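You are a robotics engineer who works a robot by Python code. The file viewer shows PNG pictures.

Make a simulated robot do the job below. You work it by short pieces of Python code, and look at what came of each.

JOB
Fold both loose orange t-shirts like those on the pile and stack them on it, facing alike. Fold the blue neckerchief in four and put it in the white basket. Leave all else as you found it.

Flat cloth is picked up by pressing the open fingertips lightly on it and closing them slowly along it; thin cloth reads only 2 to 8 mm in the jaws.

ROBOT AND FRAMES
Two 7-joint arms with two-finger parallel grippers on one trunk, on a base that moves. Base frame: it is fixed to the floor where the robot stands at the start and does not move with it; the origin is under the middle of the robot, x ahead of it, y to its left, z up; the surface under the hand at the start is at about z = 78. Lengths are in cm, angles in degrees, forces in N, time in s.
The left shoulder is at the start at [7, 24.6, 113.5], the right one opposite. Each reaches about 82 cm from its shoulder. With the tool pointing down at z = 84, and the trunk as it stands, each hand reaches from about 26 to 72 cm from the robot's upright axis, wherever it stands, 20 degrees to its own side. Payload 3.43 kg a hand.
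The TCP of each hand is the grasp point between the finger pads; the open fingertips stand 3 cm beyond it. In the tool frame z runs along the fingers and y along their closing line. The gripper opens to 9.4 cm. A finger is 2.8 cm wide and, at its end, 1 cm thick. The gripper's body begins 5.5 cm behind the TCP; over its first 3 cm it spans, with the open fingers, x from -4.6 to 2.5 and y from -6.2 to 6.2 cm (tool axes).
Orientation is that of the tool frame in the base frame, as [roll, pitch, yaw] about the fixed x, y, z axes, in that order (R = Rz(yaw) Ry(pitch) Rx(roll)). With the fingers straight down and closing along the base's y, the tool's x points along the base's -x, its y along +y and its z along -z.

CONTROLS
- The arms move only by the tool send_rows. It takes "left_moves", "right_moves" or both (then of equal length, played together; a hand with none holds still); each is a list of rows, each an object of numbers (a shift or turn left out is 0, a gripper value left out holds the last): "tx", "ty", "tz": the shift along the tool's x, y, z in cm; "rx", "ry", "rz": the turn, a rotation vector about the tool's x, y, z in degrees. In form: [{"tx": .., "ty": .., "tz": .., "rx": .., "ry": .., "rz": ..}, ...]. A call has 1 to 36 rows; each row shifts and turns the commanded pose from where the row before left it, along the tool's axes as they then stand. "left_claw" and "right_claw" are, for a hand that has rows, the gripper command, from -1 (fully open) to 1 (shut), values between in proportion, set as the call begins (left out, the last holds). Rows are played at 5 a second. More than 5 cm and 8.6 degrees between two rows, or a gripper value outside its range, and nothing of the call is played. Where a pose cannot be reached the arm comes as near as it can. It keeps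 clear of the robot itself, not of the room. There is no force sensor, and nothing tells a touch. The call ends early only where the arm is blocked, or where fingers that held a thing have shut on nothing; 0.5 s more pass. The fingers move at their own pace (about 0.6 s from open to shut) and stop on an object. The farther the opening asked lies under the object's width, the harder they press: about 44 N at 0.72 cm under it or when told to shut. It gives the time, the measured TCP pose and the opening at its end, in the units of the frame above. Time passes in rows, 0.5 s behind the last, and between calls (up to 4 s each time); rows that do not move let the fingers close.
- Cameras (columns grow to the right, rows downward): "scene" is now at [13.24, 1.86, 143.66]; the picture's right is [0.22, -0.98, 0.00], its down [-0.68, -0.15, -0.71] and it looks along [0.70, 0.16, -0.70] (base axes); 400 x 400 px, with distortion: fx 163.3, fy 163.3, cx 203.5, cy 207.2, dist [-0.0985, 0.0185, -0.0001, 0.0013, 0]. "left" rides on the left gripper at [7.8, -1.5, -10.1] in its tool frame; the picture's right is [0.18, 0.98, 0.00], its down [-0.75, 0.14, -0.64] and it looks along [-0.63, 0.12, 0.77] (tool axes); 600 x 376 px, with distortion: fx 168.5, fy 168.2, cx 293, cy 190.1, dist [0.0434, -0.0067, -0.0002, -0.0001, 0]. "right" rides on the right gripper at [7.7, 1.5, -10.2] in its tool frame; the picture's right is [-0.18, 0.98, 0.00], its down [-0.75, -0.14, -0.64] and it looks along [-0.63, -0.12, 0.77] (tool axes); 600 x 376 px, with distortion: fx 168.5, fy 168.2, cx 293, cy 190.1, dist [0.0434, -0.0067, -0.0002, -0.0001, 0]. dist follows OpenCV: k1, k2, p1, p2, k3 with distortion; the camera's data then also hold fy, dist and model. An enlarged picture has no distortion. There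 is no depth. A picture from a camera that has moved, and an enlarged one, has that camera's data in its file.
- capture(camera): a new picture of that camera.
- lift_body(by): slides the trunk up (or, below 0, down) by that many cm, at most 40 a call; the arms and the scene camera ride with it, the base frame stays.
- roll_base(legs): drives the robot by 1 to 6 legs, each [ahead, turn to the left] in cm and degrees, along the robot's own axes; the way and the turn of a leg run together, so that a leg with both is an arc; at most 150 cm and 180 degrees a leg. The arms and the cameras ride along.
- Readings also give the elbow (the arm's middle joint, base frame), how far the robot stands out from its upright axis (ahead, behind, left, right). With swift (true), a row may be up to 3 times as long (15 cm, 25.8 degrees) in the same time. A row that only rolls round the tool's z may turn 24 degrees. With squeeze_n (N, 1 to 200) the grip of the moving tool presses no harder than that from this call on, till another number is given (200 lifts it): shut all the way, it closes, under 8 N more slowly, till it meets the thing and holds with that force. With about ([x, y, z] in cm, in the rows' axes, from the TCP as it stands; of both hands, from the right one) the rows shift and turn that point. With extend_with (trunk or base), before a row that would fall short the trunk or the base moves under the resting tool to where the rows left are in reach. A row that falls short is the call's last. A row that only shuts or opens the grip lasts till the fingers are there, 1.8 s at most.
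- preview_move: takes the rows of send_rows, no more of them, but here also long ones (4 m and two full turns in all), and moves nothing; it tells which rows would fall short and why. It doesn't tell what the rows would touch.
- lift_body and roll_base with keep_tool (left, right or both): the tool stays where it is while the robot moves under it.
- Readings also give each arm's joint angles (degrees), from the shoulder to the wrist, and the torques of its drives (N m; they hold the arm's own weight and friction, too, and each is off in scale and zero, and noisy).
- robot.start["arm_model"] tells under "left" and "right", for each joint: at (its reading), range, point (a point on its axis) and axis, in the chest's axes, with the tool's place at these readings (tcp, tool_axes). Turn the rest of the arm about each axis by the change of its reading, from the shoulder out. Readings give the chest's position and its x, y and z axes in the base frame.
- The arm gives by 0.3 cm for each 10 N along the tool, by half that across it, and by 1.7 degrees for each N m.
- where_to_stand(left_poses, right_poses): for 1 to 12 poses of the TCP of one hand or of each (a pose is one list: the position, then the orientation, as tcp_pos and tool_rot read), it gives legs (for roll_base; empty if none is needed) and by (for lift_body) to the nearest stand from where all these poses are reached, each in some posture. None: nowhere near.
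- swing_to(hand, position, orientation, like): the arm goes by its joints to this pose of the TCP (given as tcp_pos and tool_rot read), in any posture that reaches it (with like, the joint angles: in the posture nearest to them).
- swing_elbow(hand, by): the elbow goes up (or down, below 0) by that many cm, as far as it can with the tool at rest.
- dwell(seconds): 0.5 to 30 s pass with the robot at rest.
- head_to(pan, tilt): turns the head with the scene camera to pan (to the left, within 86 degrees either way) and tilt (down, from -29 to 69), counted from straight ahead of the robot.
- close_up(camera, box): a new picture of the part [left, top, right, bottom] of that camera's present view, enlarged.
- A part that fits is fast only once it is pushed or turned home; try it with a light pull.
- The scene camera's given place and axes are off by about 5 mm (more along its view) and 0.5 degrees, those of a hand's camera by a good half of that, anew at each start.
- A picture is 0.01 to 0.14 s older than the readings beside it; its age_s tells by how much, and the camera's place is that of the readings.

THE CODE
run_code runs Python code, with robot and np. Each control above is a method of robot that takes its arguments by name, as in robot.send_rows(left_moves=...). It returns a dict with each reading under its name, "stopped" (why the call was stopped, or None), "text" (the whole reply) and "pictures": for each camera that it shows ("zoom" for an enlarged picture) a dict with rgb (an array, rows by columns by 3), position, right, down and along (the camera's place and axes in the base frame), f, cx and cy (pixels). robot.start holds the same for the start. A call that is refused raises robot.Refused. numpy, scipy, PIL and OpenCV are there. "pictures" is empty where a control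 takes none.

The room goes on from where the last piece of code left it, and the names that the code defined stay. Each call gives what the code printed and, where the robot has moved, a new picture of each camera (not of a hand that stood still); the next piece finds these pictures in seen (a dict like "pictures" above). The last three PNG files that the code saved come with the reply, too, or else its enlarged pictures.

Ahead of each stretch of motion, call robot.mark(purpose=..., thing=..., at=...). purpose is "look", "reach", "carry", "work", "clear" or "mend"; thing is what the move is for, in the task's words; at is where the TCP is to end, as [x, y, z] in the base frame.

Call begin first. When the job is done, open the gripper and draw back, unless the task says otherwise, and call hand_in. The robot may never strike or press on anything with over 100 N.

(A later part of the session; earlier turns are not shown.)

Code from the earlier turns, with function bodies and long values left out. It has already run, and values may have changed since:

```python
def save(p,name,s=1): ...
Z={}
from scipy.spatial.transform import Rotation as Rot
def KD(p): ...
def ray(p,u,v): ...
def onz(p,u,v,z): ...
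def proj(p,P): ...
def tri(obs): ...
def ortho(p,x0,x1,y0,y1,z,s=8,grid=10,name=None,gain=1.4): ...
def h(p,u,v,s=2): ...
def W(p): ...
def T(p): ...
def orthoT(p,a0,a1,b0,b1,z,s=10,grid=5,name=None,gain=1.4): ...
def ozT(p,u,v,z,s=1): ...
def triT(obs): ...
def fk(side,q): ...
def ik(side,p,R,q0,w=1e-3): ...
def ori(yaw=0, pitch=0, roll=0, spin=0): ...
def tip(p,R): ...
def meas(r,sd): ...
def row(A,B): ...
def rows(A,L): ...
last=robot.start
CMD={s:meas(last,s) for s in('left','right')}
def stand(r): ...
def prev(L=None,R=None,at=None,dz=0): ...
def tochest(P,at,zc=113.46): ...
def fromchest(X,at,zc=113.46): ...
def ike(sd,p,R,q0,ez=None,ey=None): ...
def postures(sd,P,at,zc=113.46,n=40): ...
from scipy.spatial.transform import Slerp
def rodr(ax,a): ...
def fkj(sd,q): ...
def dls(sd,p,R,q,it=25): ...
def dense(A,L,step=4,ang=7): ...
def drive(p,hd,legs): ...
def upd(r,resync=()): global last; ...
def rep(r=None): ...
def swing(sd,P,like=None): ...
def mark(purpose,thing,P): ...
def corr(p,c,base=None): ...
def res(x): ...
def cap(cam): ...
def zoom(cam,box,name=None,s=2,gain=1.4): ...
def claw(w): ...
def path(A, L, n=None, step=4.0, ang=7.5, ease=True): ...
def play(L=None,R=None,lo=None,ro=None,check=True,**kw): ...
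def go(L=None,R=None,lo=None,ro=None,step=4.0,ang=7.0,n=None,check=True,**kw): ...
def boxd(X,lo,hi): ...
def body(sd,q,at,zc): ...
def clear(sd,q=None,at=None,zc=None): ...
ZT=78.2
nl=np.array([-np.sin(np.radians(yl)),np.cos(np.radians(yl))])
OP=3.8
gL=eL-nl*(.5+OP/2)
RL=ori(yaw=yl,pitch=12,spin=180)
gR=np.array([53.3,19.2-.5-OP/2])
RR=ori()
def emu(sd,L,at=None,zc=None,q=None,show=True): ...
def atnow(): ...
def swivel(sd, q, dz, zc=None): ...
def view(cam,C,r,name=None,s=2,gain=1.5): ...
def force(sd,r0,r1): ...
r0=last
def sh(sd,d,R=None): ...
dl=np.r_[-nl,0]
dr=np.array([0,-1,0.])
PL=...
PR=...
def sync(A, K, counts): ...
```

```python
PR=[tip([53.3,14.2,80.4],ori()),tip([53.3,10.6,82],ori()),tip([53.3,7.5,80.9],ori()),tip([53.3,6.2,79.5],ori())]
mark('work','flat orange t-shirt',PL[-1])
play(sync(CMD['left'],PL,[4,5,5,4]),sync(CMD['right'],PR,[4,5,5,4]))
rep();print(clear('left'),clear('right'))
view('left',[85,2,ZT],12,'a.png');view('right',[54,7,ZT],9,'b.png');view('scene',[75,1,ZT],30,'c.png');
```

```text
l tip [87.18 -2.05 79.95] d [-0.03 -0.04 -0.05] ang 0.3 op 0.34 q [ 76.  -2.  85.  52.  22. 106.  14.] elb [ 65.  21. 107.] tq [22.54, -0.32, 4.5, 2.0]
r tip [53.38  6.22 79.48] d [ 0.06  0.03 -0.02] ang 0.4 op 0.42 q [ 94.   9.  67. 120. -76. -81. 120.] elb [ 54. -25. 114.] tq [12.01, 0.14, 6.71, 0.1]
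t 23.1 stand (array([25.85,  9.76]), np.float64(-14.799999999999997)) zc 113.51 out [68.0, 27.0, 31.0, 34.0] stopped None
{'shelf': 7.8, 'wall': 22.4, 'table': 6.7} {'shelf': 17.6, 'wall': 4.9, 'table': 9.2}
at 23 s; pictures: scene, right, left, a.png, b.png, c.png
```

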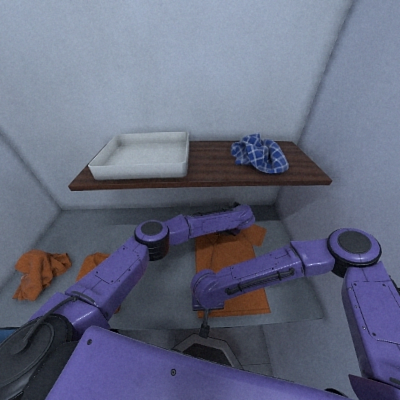

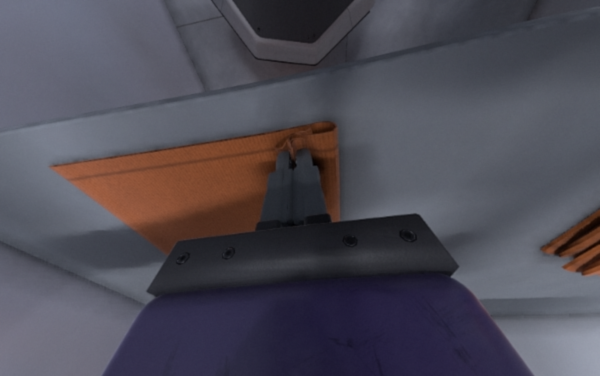

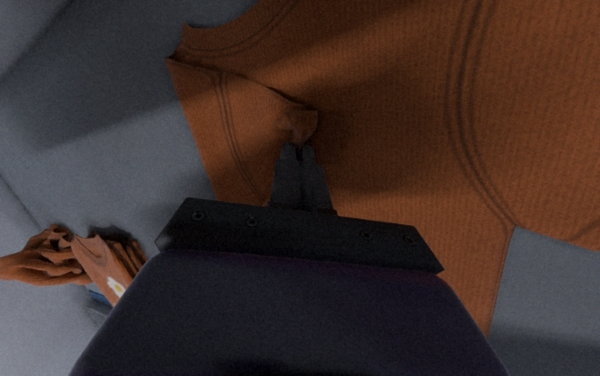

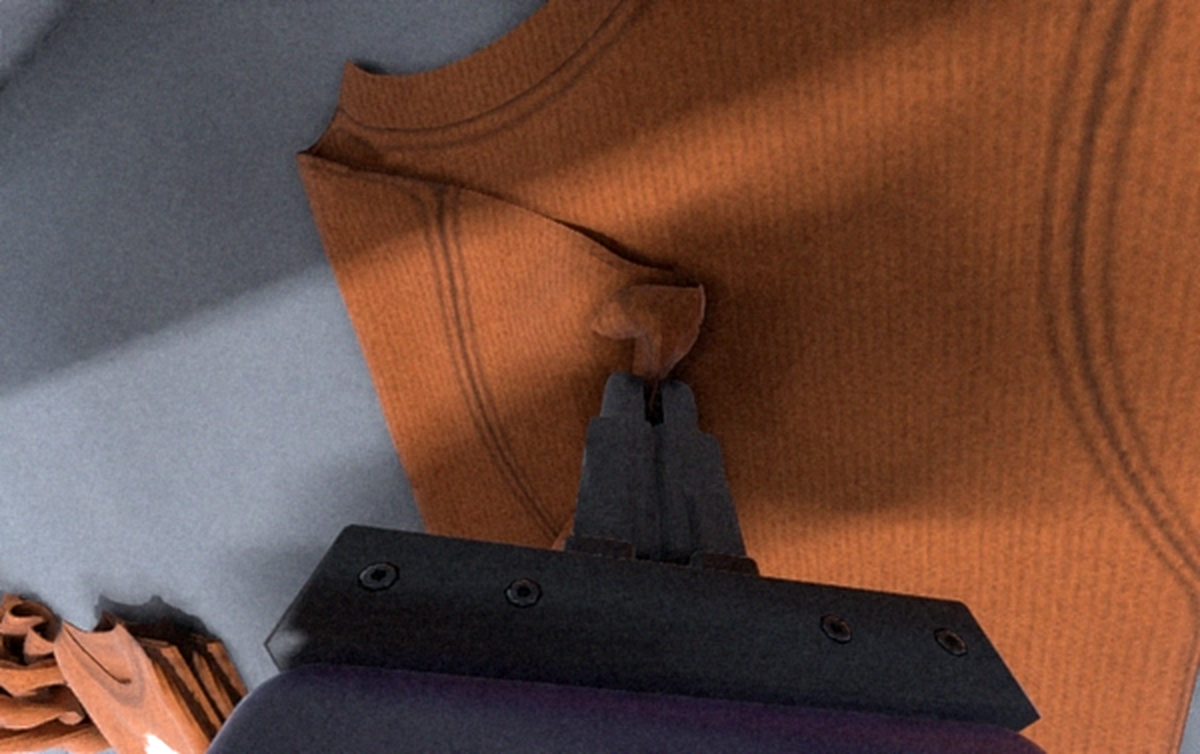

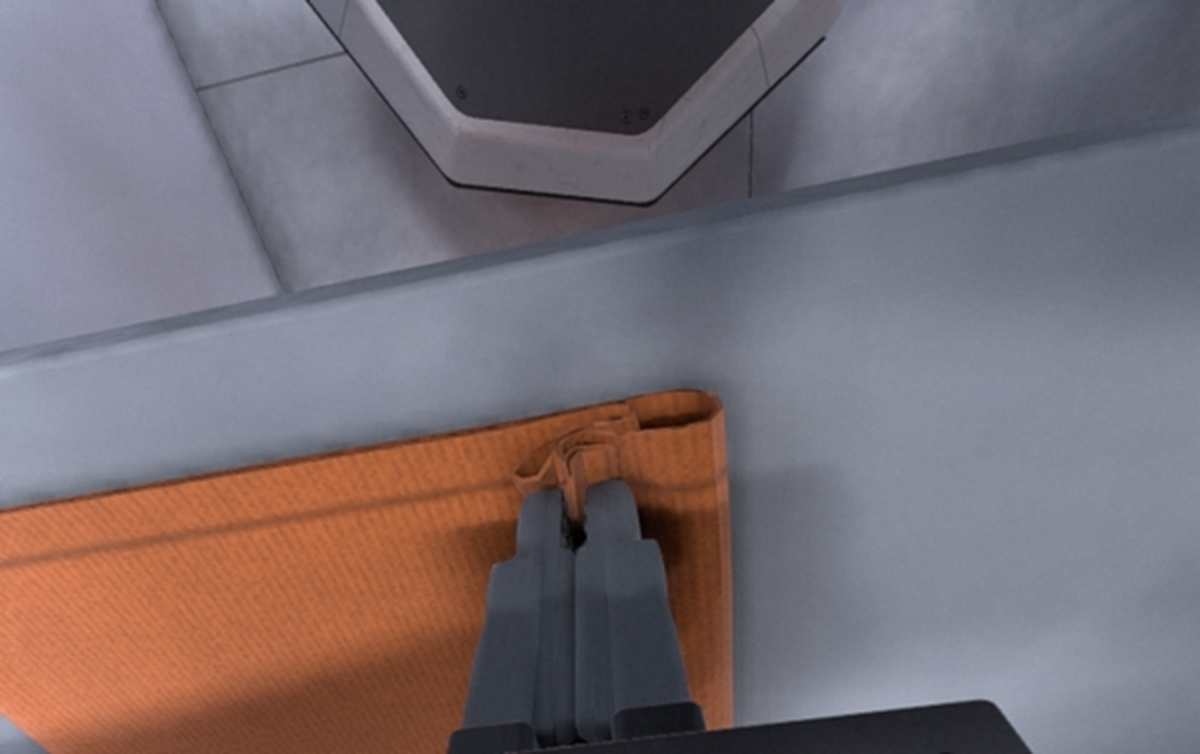

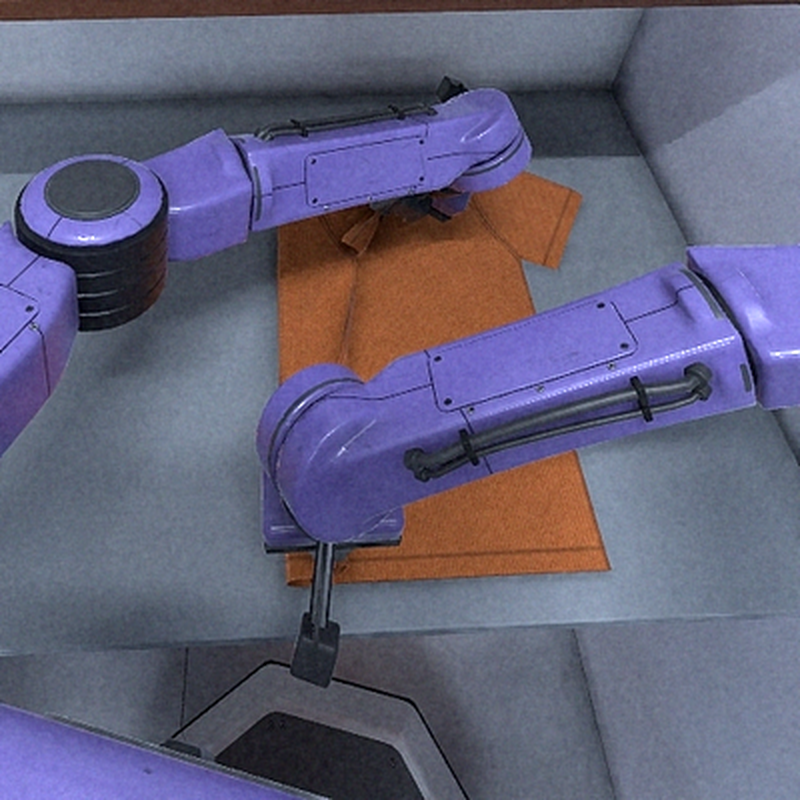

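```python
mark('clear','flat orange t-shirt',CMD['right'])
upd(robot.swing_elbow(hand='right',by=14))
go([tip([87.0,-2.3,79.6],ori(yaw=-28,pitch=10,roll=8,spin=180))],[tip([53.3,6.0,79.3],ori())],lo=3.0,ro=3.0,n=3)
rep();print(clear('left'),clear('right'))
view('left',[86,-2,ZT],7,'a.png');view('right',[54,6,ZT],6,'b.png');
```

```text
l tip [87.   -2.3  79.54] d [ 0.   -0.01 -0.06] ang 0.2 op 2.94 q [73.  8. 96. 58. 31. 98. 10.] elb [ 66.  26. 105.] tq [21.95, -0.59, 5.71, 3.46]
r tip [53.4   6.02 79.24] d [ 0.11  0.01 -0.06] ang 0.2 op 3.02 q [124. -10.  50. 120. -61. -42. 103.] elb [ 52. -15. 128.] tq [10.84, 4.09, 3.79, -2.66]
t 26.0 stand (array([25.85,  9.76]), np.float64(-14.799999999999997)) zc 113.42 out [70.0, 27.0, 33.0, 31.0] stopped None
{'shelf': 7.1, 'wall': 26.1, 'table': 8.3} {'shelf': 19.8, 'wall': 14.2, 'table': 8.9}
at 26 s; pictures: scene, right, left, a.png, b.png
```

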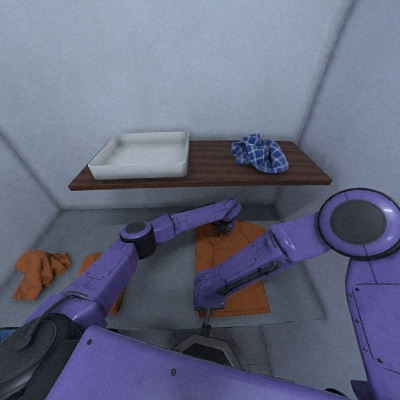

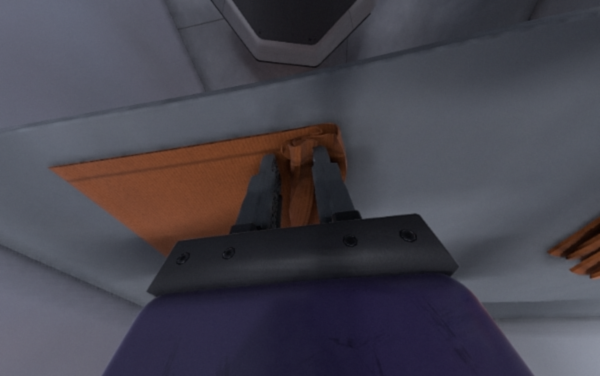

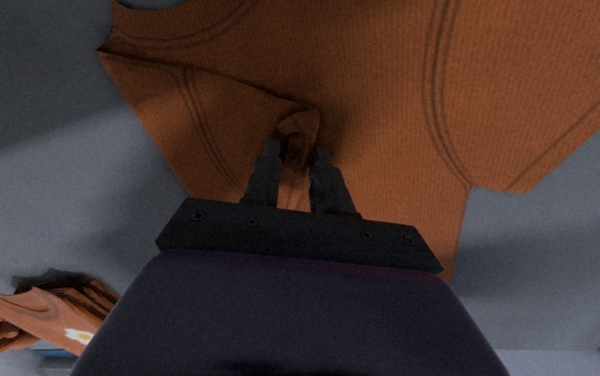

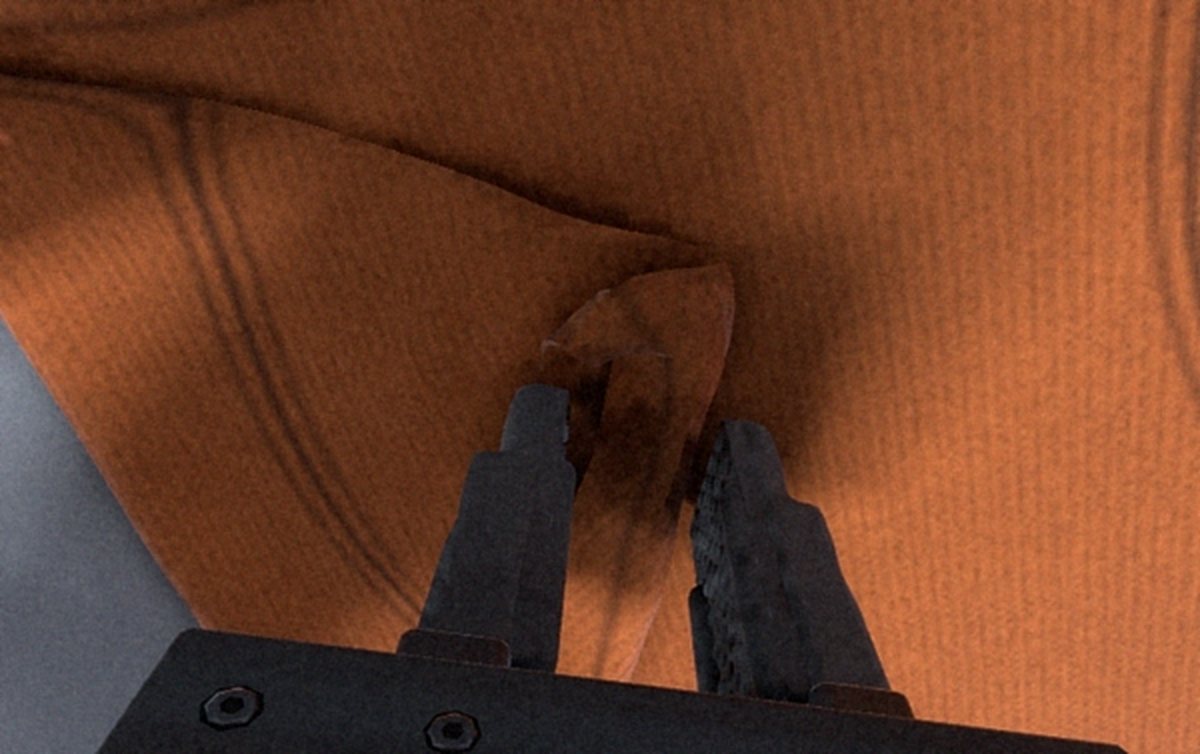

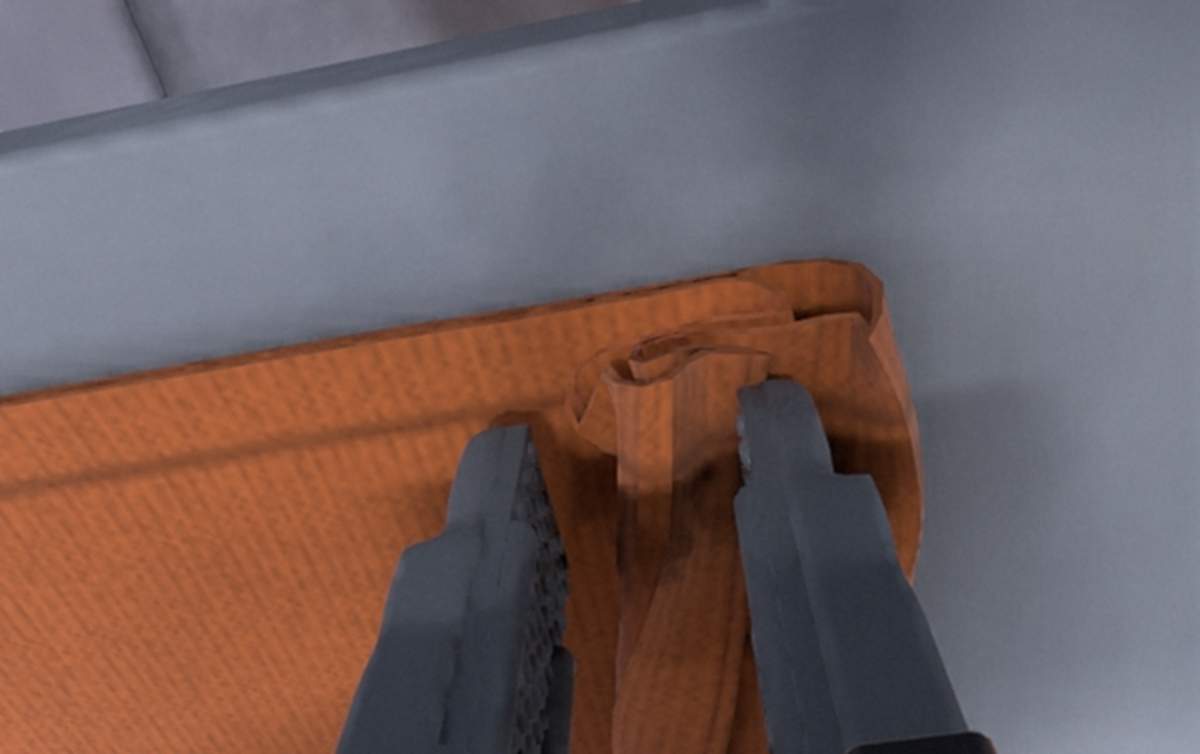

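```python
dm=np.array([-.47,-.88,0])
PL=[sh('left',6.5*dm+[0,0,-.1],ori(yaw=-28,pitch=10,roll=0,spin=180)),sh('left',8*dm+[0,0,3.5],ori(yaw=-22,pitch=12,roll=-6,spin=180))]
PR=[sh('right',[0,-6.2,0.05]),sh('right',[0.5,-7.5,3.5])]
emu('left',PL);emu('right',PR)
mark('work','flat orange t-shirt',PL[-1])
play(sync(CMD['left'],PL,[6,2]),sync(CMD['right'],PR,[6,2]))
rep();print(clear('left'),clear('right'))
view('left',[85,0,ZT],10,'a.png');view('right',[55,5,ZT],8,'b.png');view('scene',[75,1,ZT],30,'c.png');
```

```text
l [84. -8. 80.] [ 70.   3. 100.  57.  34.  95.  12.] elb [ 65.  23. 104.] err 0.0 {'shelf': 7.4, 'wall': 22.5, 'table': 8.5}
   l [83. -9. 83.] [ 71.   6. 104.  64.  34.  95.  19.] elb [ 66.  25. 105.] err 0.0 {'shelf': 5.4, 'wall': 22.0, 'table': 10.4}
   r [53. -0. 79.] [127.  -2.  43. 127. -67. -38. 101.] elb [ 51. -19. 129.] err 0.0 {'shelf': 19.9, 'wall': 11.0, 'table': 9.0}
   r [54. -2. 83.] [131.   5.  45. 130. -61. -43.  95.] elb [ 49. -22. 131.] err 0.0 {'shelf': 20.5, 'wall': 8.0, 'table': 10.8}
l tip [83.23 -9.3  83.  ] d [-0.01  0.05 -0.1 ] ang 0.3 op 2.94 q [ 70.   5. 106.  63.  32.  96.  18.] elb [ 65.  25. 104.] tq [20.59, -1.78, 5.94, 4.4]
r tip [53.83 -1.5  82.78] d [ 0.03 -0.01 -0.02] ang 0.2 op 3.02 q [132.   5.  44. 130. -60. -42.  94.] elb [ 48. -22. 131.] tq [11.23, 2.41, 3.75, -2.89]
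t 28.2 stand (array([25.85,  9.76]), np.float64(-14.799999999999997)) zc 113.47 out [68.0, 27.0, 32.0, 33.0] stopped None
{'shelf': 5.4, 'wall': 21.7, 'table': 11.9} {'shelf': 20.4, 'wall': 8.0, 'table': 12.5}
at 28 s; pictures: scene, right, left, a.png, b.png, c.png
```

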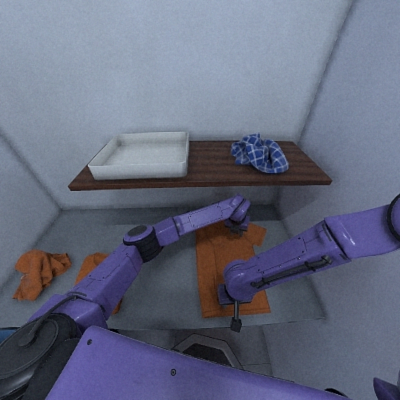

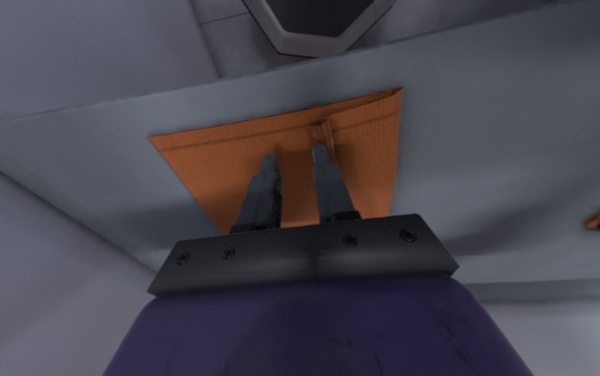

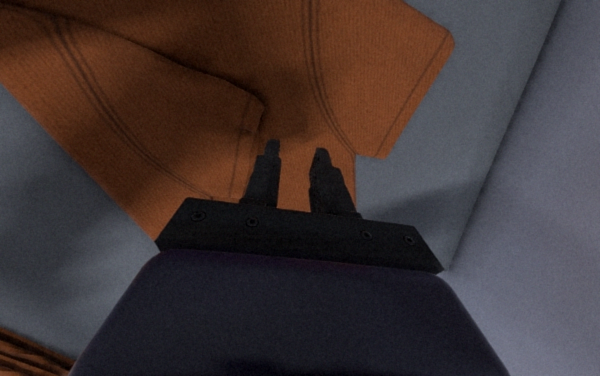

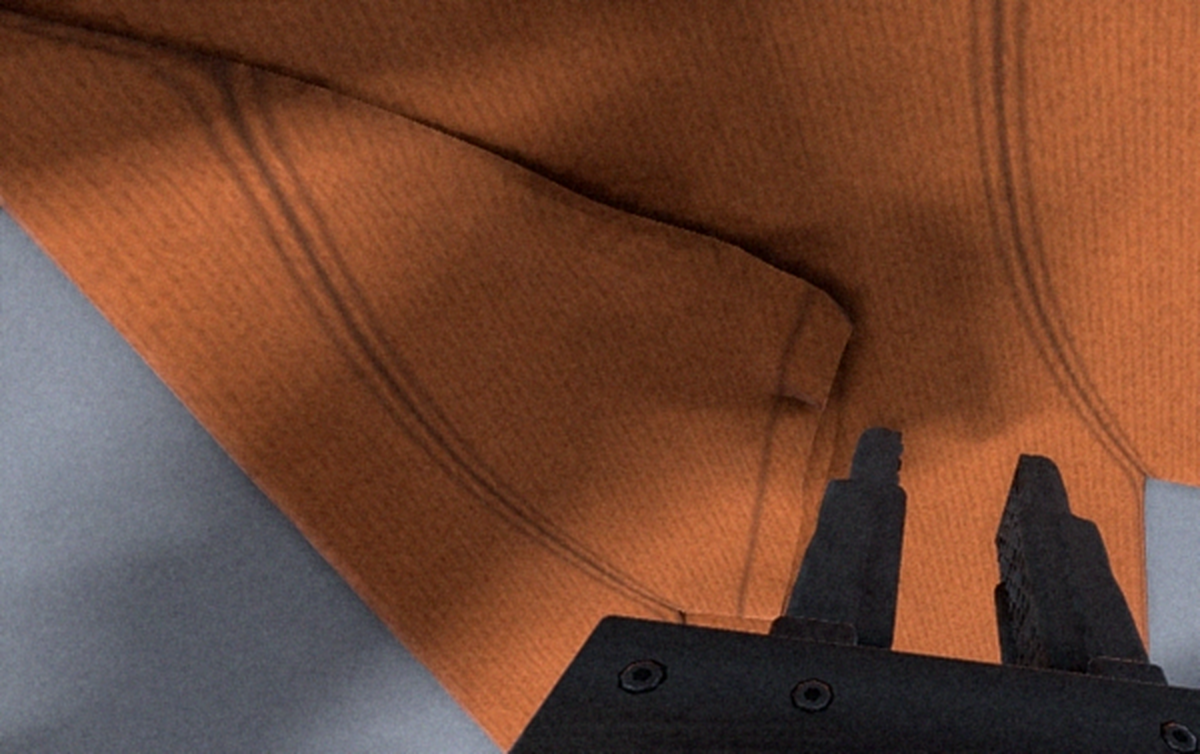

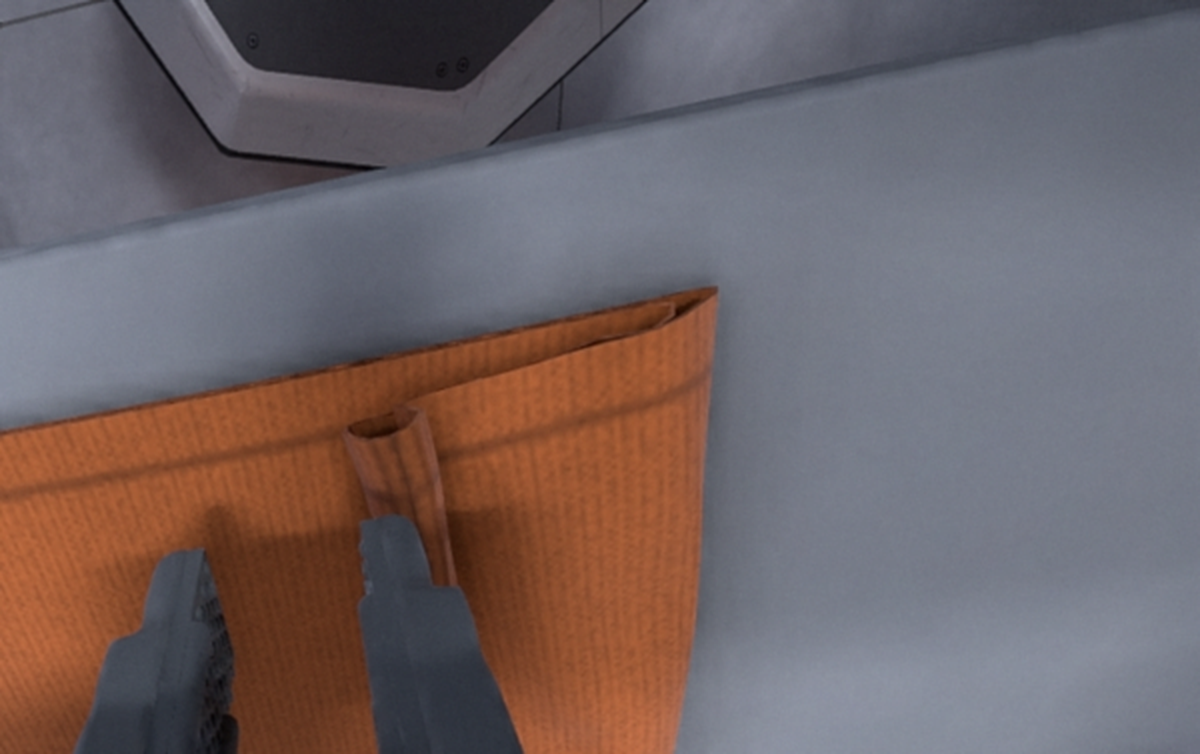

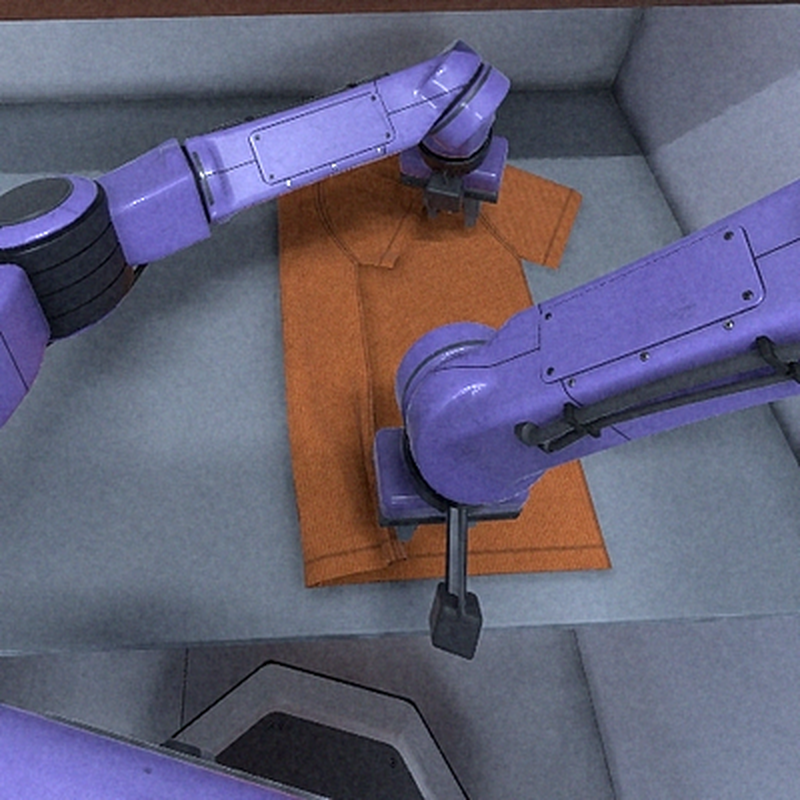

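```python
def top(C,r,z=78.5,name='c.png',cam='scene',s=None):
    p=view(cam,[C[0],C[1],z],r); orthoT(p,C[0]-r,C[0]+r,C[1]-r,C[1]+r,z,s=s or 450/r,name=name,gain=1.5); return p
top([75,1],30,78.6)
nr=np.array([-np.sin(np.radians(31.4)),-np.cos(np.radians(31.4))])
eR=np.array([78.38,-20.96])+.65*np.array([9.88,-6.23]); gR2=eR-nr*(.5+OP/2); RR2=ori(yaw=-31.4,pitch=18)
gL2=np.array([53.3,-17.1+.5+OP/2]); RL2=ori(spin=180)
PL=[tip([77,3,84],ori(yaw=-10,pitch=8,spin=180)),tip([63,6,85],RL2),tip([54,-4,84],RL2),tip([*gL2,79.6],RL2)]
PR=[tip([61,-12,84],ori(yaw=-12,pitch=6)),tip([73,-19,84],ori(yaw=-25,pitch=14)),tip([83,-22,82],RR2),tip([*gR2,79.9],RR2)]
emu('left',PL)
for dz in(0,2,4):
    q=swivel('right',last['right_joint angles'],dz);print(dz,q);emu('right',PR,q=q)
```

```text
l [77.  3. 84.] [ 69.  28. 102.  98.  28. 111.  35.] elb [ 66.  36. 104.] err 0.0 {'shelf': 4.6, 'wall': 23.2, 'table': 12.1}
   l [63.  6. 85.] [ 64.  34. 103. 121.  28. 123.  55.] elb [ 65.  39. 103.] err 0.0 {'shelf': 5.3, 'wall': 32.5, 'table': 13.6}
   l [54. -4. 84.] [ 63.  10.  97. 113.  21. 127.  68.] elb [ 65.  27. 101.] err 0.0 {'shelf': 11.7, 'wall': 24.7, 'table': 13.7}
   l [ 53. -15.  80.] [ 59. -10.  95.  85.  19. 119.  66.] elb [60. 18. 99.] err 0.0 {'shelf': 13.9, 'wall': 14.0, 'table': 9.3}
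0 [131.5   4.6  44.5 129.7 -60.2 -42.2  93.7]
   r [ 61. -12.  84.] [135.  17.  32. 127. -64. -41.  89.] elb [ 45. -28. 132.] err 0.0 {'shelf': 15.8, 'wall': 1.8, 'table': 12.7}
   r [ 73. -19.  84.] [128.  17.  28. 105. -62. -43.  87.] elb [ 47. -29. 129.] err 0.0 {'shelf': 8.4, 'wall': 1.3, 'table': 13.6}
   r [ 83. -22.  82.] [114.  11.  31.  79. -55. -48.  82.] elb [ 52. -27. 123.] err 0.0 {'shelf': 5.0, 'wall': 1.6, 'table': 11.4}
   r [ 86. -23.  80.] [106.  10.  34.  66. -53. -50.  76.] elb [ 53. -26. 119.] err 0.0 {'shelf': 5.1, 'wall': 3.4, 'table': 9.3}
2 [136.44  -0.65  42.   129.7  -54.28 -35.29  87.33]
   r [ 61. -12.  84.] [139.  11.  28. 127. -58. -34.  83.] elb [ 45. -25. 134.] err 0.0 {'shelf': 15.8, 'wall': 5.0, 'table': 12.7}
   r [ 73. -19.  84.] [131.  11.  24. 105. -55. -37.  82.] elb [ 48. -26. 130.] err 0.0 {'shelf': 8.4, 'wall': 4.0, 'table': 13.6}
   r [ 83. -22.  82.] [116.   7.  26.  79. -49. -44.  78.] elb [ 52. -25. 124.] err 0.0 {'shelf': 4.7, 'wall': 4.1, 'table': 11.4}
   r [ 86. -23.  80.] [108.   6.  28.  66. -46. -47.  73.] elb [ 53. -25. 120.] err 0.0 {'shelf': 4.9, 'wall': 5.0, 'table': 9.3}
4 [143.47  -8.85  39.09 129.71 -39.53 -26.13  72.57]
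   r [ 61. -12.  84.] [144.   1.  24. 127. -43. -24.  68.] elb [ 45. -20. 135.] err 0.0 {'shelf': 15.8, 'wall': 10.0, 'table': 12.7}
   r [ 73. -19.  84.] [135.   2.  17. 105. -40. -28.  69.] elb [ 48. -22. 132.] err 0.0 {'shelf': 8.4, 'wall': 8.5, 'table': 13.6}
   r [ 83. -22.  82.] [119.  -0.  17.  79. -35. -37.  69.] elb [ 52. -22. 125.] err 0.0 {'shelf': 4.4, 'wall': 8.3, 'table': 11.4}
   r [ 86. -23.  80.] [111.   0.  19.  66. -33. -42.  66.] elb [ 54. -22. 121.] err 0.0 {'shelf': 4.6, 'wall': 7.6, 'table': 9.3}
at 28 s; pictures: c.png
```

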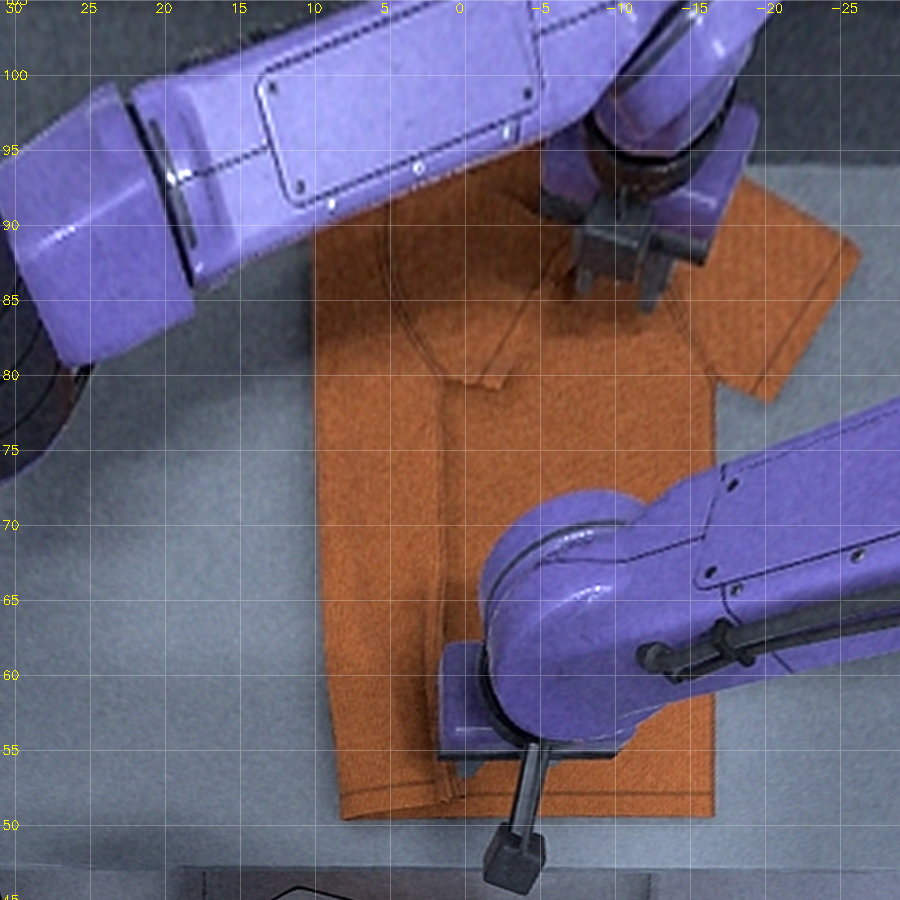

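```python
gR2=gR2+[-.1,.5];gL2=gL2+[0,.4]
PL[-1]=tip([*gL2,79.6],RL2);PR[-1]=tip([*gR2,79.9],RR2)
mark('reach','flat orange t-shirt',PR[-1])
upd(robot.swing_elbow(hand='right',by=4));rep()
play(sync(CMD['left'],PL,[5,5,4,5]),sync(CMD['right'],PR,[5,5,5,4]),lo=OP,ro=OP)
rep();print(clear('left'),clear('right'))
Z['l']=view('left',[*gL2,ZT],7,'a.png');Z['r']=view('right',[*gR2,ZT],7,'b.png')
```

```text
l tip [83.22 -9.39 83.04] d [-0.02 -0.04 -0.06] ang 0.2 op 2.94 q [ 70.   5. 106.  63.  32.  96.  18.] elb [ 65.  25. 104.] tq [21.33, -0.94, 5.98, 5.05]
r tip [53.93 -1.54 82.74] d [ 0.13 -0.05 -0.06] ang 0.2 op 3.02 q [142.  -7.  39. 130. -43. -28.  76.] elb [ 46. -15. 134.] tq [9.79, 5.11, 1.65, -3.41]
t 29.4 stand (array([25.85,  9.76]), np.float64(-14.799999999999997)) zc 113.53 out [68.0, 27.0, 32.0, 31.0] stopped None
l tip [ 53.24 -14.28  79.57] d [-0.05  0.01 -0.03] ang 0.2 op 3.74 q [ 60. -10.  94.  85.  19. 118.  66.] elb [ 60.  18. 100.] tq [14.08, -3.91, 6.36, 6.46]
r tip [ 86.04 -22.44  79.84] d [ 0.09  0.01 -0.05] ang 0.2 op 3.82 q [110.   1.  20.  66. -35. -43.  67.] elb [ 54. -22. 121.] tq [20.33, 0.15, 1.5, -6.3]
t 33.8 stand (array([25.85,  9.76]), np.float64(-14.799999999999997)) zc 113.54 out [69.0, 27.0, 31.0, 31.0] stopped None
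{'shelf': 16.9, 'wall': 14.1, 'table': 9.2} {'shelf': 4.8, 'wall': 7.4, 'table': 9.3}
at 34 s; pictures: scene, right, left, a.png, b.png
```

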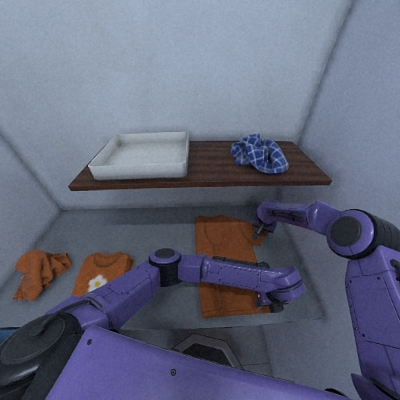

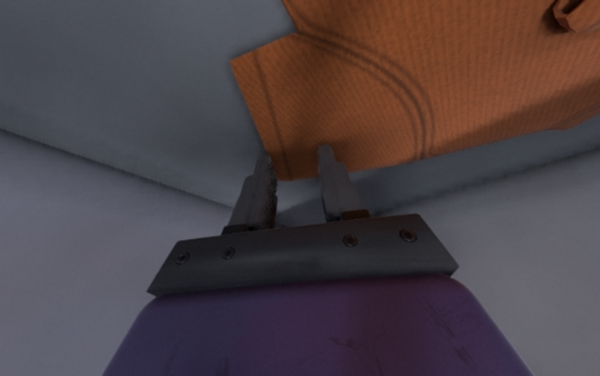

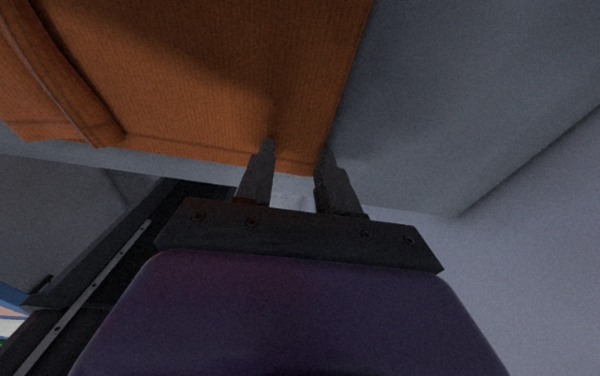

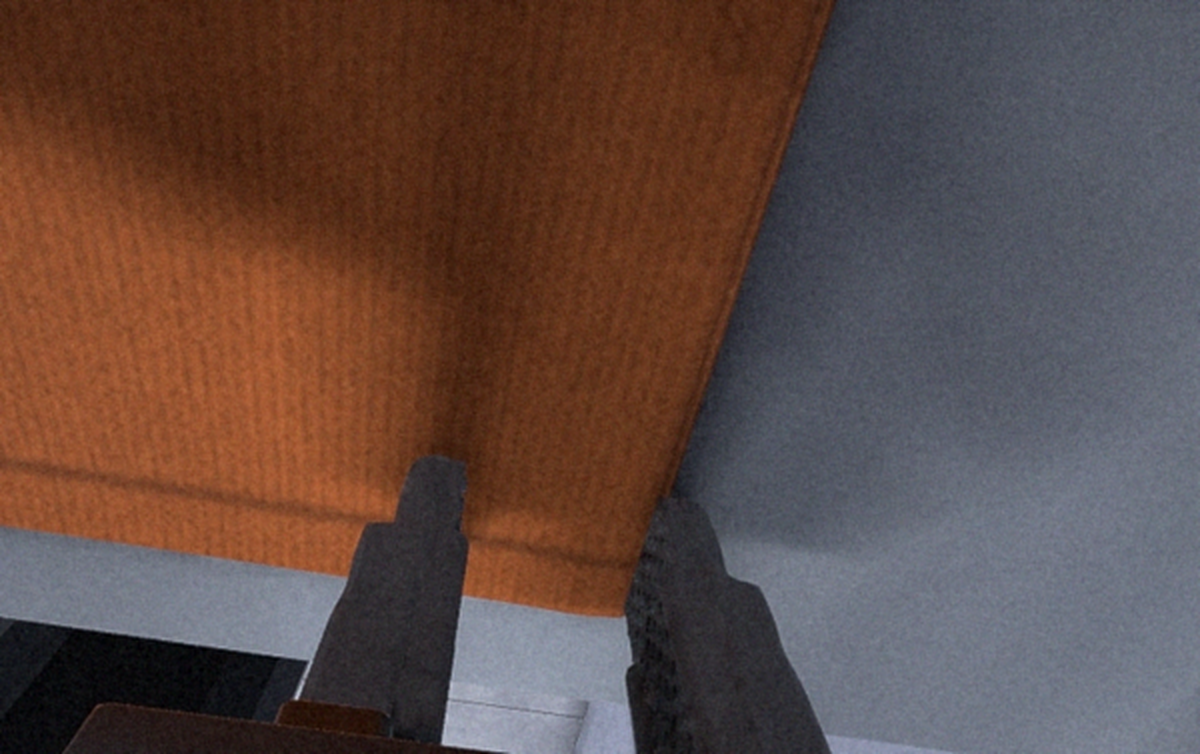

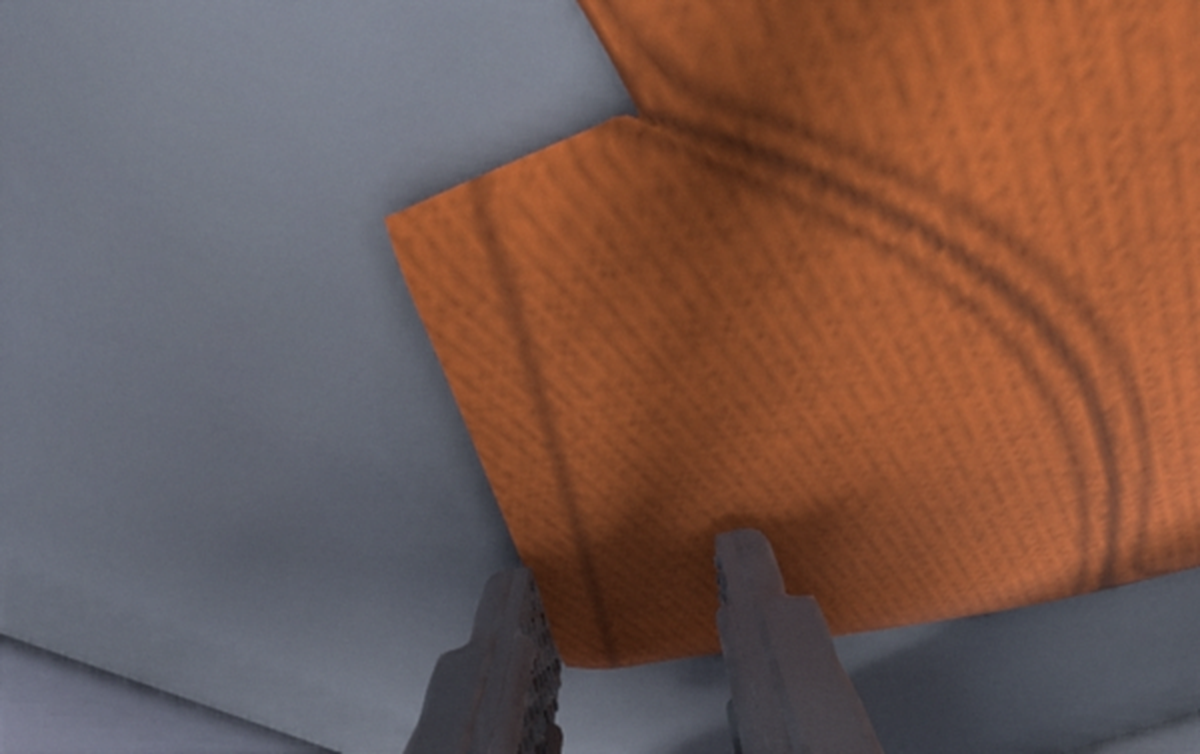

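```python
e1,e2=ozT(Z['l'],672,490,78.3,2),ozT(Z['l'],833,0,78.3,2);e3,e4=ozT(Z['r'],386,218,78.35,2),ozT(Z['r'],520,560,78.35,2)
print(e1,e2,e3,e4, 'outer finger inside cuff by',(e4[:2]-gR2)@nr-OP/2,'hem',gL2[1]-OP/2-e1[1])
gR2=gR2+nr*((e4[:2]-gR2)@nr-OP/2-.45); gL2[1]=e1[1]+.45+OP/2; print(gR2,gL2)
def lowz(R,w=0):  # how far the fingertips' lowest corner is under their middle
    return 1.4*abs(R[2,0])+(w/2+.7)*abs(R[2,1])
go([tip([*gL2,78.05],RL2)],[tip([*gR2,78.03+lowz(RR2)],RR2)],n=2);rep()
mark('work','flat orange t-shirt',CMD['right'])
dl=np.array([0,1.,0]);dr=np.r_[-nr,0]
go([sh('left',.5*dl)],[sh('right',.5*dr)],lo=2.6,ro=2.6,n=1,squeeze_n=20)
go([sh('left',.9*dl)],[sh('right',.9*dr)],lo=0,ro=0,n=3,squeeze_n=20);rep()
view('left',[*gL2,ZT],7,'a.png');view('right',[*gR2,ZT],7,'b.png');top([75,1],30,78.6);
```

```text
[ 54.13 -16.85  78.3 ] [ 62.11 -16.85  78.3 ] [ 78.36 -20.33  78.35] [ 84.23 -24.14  78.35] outer finger inside cuff by 0.4258947723943356 hem 0.6472332275221966
[ 85.96 -22.44] [ 53.3 -14.5]
l tip [ 53.23 -14.49  78.23] d [-0.07 -0.    0.18] ang 0.1 op 3.76 q [ 58. -10.  94.  83.  19. 116.  67.] elb [60. 18. 99.] tq [12.91, -3.78, 4.55, 5.1]
r tip [ 86.04 -22.45  78.6 ] d [ 0.07 -0.01  0.13] ang 0.0 op 3.82 q [108.   0.  20.  64. -36. -42.  67.] elb [ 54. -22. 120.] tq [17.8, -0.11, 1.38, -5.66]
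t 34.7 stand (array([25.85,  9.76]), np.float64(-14.799999999999997)) zc 113.56 out [69.0, 27.0, 31.0, 31.0] stopped None
l tip [ 53.23 -13.13  78.26] d [-0.08 -0.04  0.21] ang 0.1 op 0.38 q [ 58.  -7.  93.  87.  19. 117.  68.] elb [61. 20. 99.] tq [12.54, -3.57, 4.93, 5.04]
r tip [ 86.72 -21.26  78.59] d [ 0.01 -0.01  0.12] ang 0.4 op 0.32 q [107.  -1.  20.  63. -35. -42.  68.] elb [ 54. -21. 119.] tq [17.51, 0.83, 1.65, -5.15]
t 37.4 stand (array([25.85,  9.76]), np.float64(-14.799999999999997)) zc 113.54 out [69.0, 27.0, 31.0, 31.0] stopped None
at 38 s; pictures: scene, right, left, a.png, b.png, c.png
```

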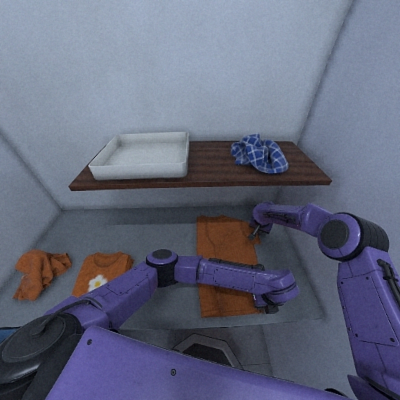

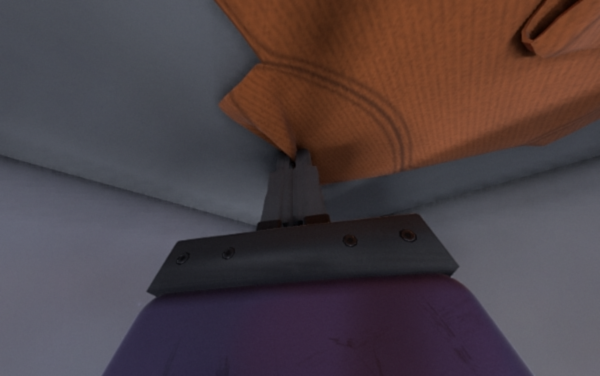

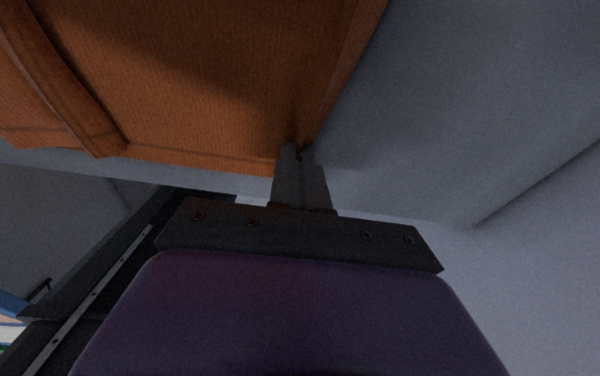

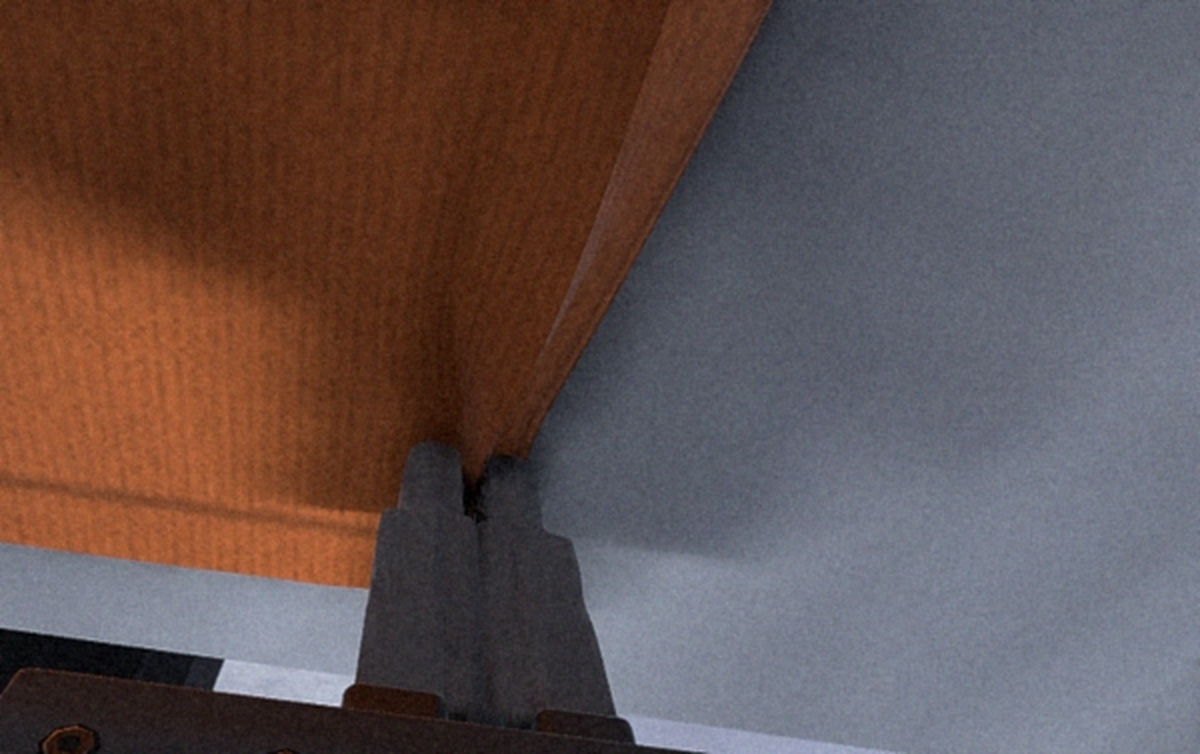

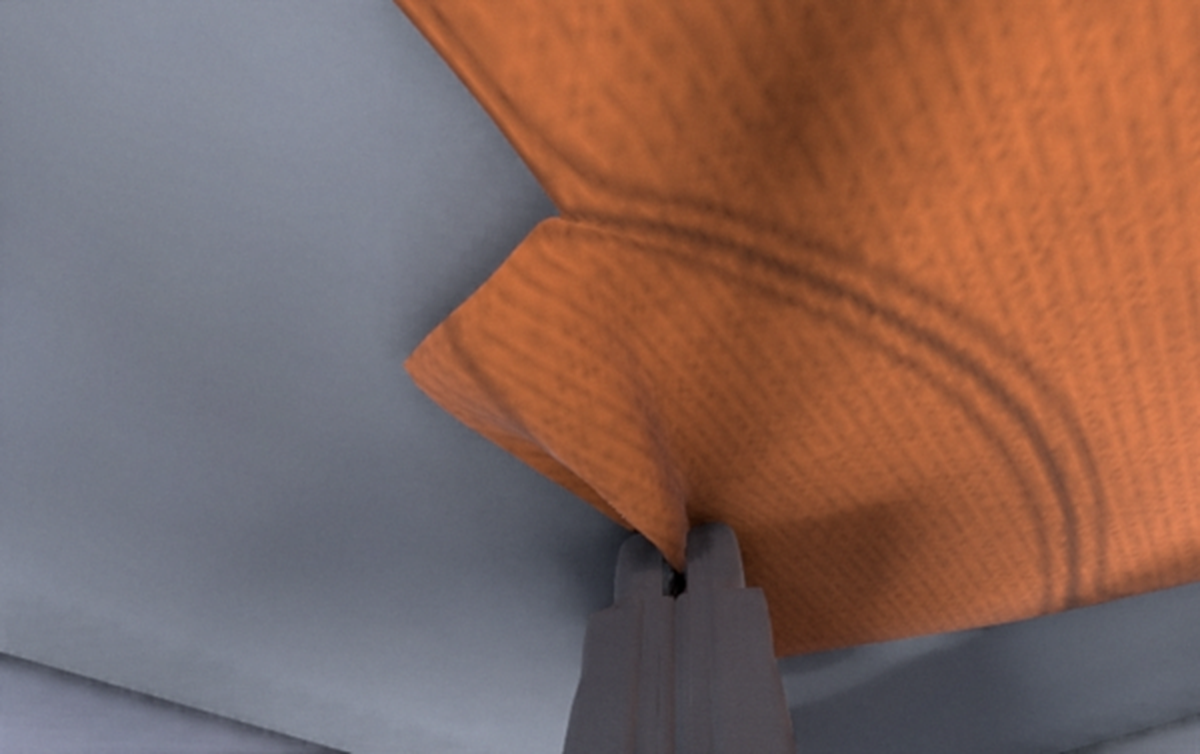

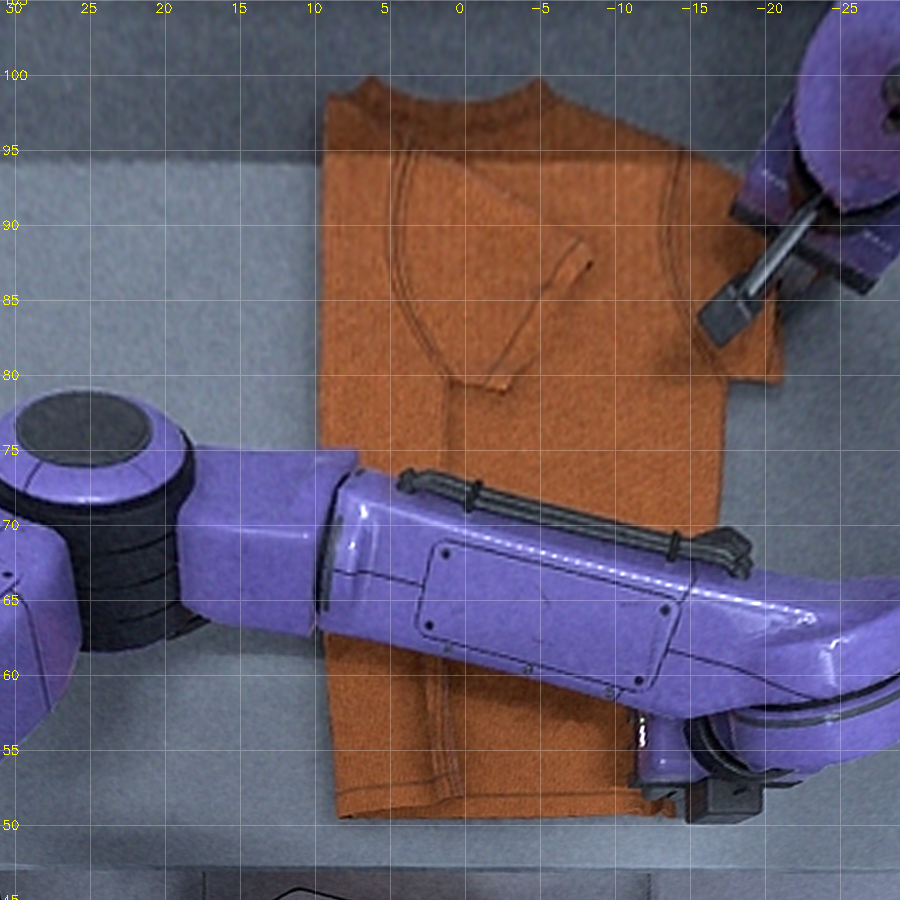

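```python
PL=[tip([53.3,-12.3,80],RL2),tip([53.3,-9.8,81.2],ori(roll=-5,spin=180)),tip([53.3,-7.8,80.6],ori(roll=-10,spin=180)),tip([53.3,-6.8,79.7],ori(roll=-12,spin=180))]
PR=[tip([86.8,-18.7,82.8],ori(yaw=-24,pitch=24)),tip([86.9,-9.8,86],ori(yaw=0,pitch=30)),tip([86.9,-1.8,83.6],ori(yaw=18,pitch=24,roll=-8)),tip([86.9,1.4,80.6],ori(yaw=26,pitch=18,roll=-12))]
emu('left',PL);emu('right',PR)
```

```text
l [ 53. -12.  80.] [ 60.  -5.  94.  92.  19. 120.  68.] elb [62. 20. 99.] err 0.0 {'shelf': 16.2, 'wall': 15.8, 'table': 8.8}
   l [ 53. -10.  81.] [ 58.   3.  96. 103.  18. 118.  71.] elb [63. 24. 98.] err 0.0 {'shelf': 16.2, 'wall': 18.2, 'table': 10.1}
   l [53. -8. 81.] [ 54.  10.  97. 112.  16. 113.  72.] elb [62. 28. 97.] err 0.0 {'shelf': 16.8, 'wall': 21.4, 'table': 9.5}
   l [53. -7. 80.] [ 52.  14.  97. 114.  15. 110.  73.] elb [62. 30. 96.] err 0.0 {'shelf': 18.5, 'wall': 24.4, 'table': 8.4}
   r [ 87. -19.  83.] [117.  -5.  18.  74. -41. -34.  69.] elb [ 53. -20. 124.] err 0.0 {'shelf': 3.8, 'wall': 9.0, 'table': 8.9}
   r [ 87. -10.  86.] [124.  -6.  24.  83. -53. -22.  57.] elb [ 52. -18. 127.] err 0.0 {'shelf': 3.7, 'wall': 10.8, 'table': 11.3}
   r [87. -2. 84.] [115. -12.  32.  72. -50. -36.  47.] elb [ 54. -15. 123.] err 0.0 {'shelf': 3.9, 'wall': 12.5, 'table': 11.6}
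   r [87.  1. 81.] [106. -18.  35.  60. -47. -47.  40.] elb [ 55. -13. 119.] err 0.0 {'shelf': 4.5, 'wall': 14.2, 'table': 9.1}
at 38 s; pictures: none, as the robot has not moved
```

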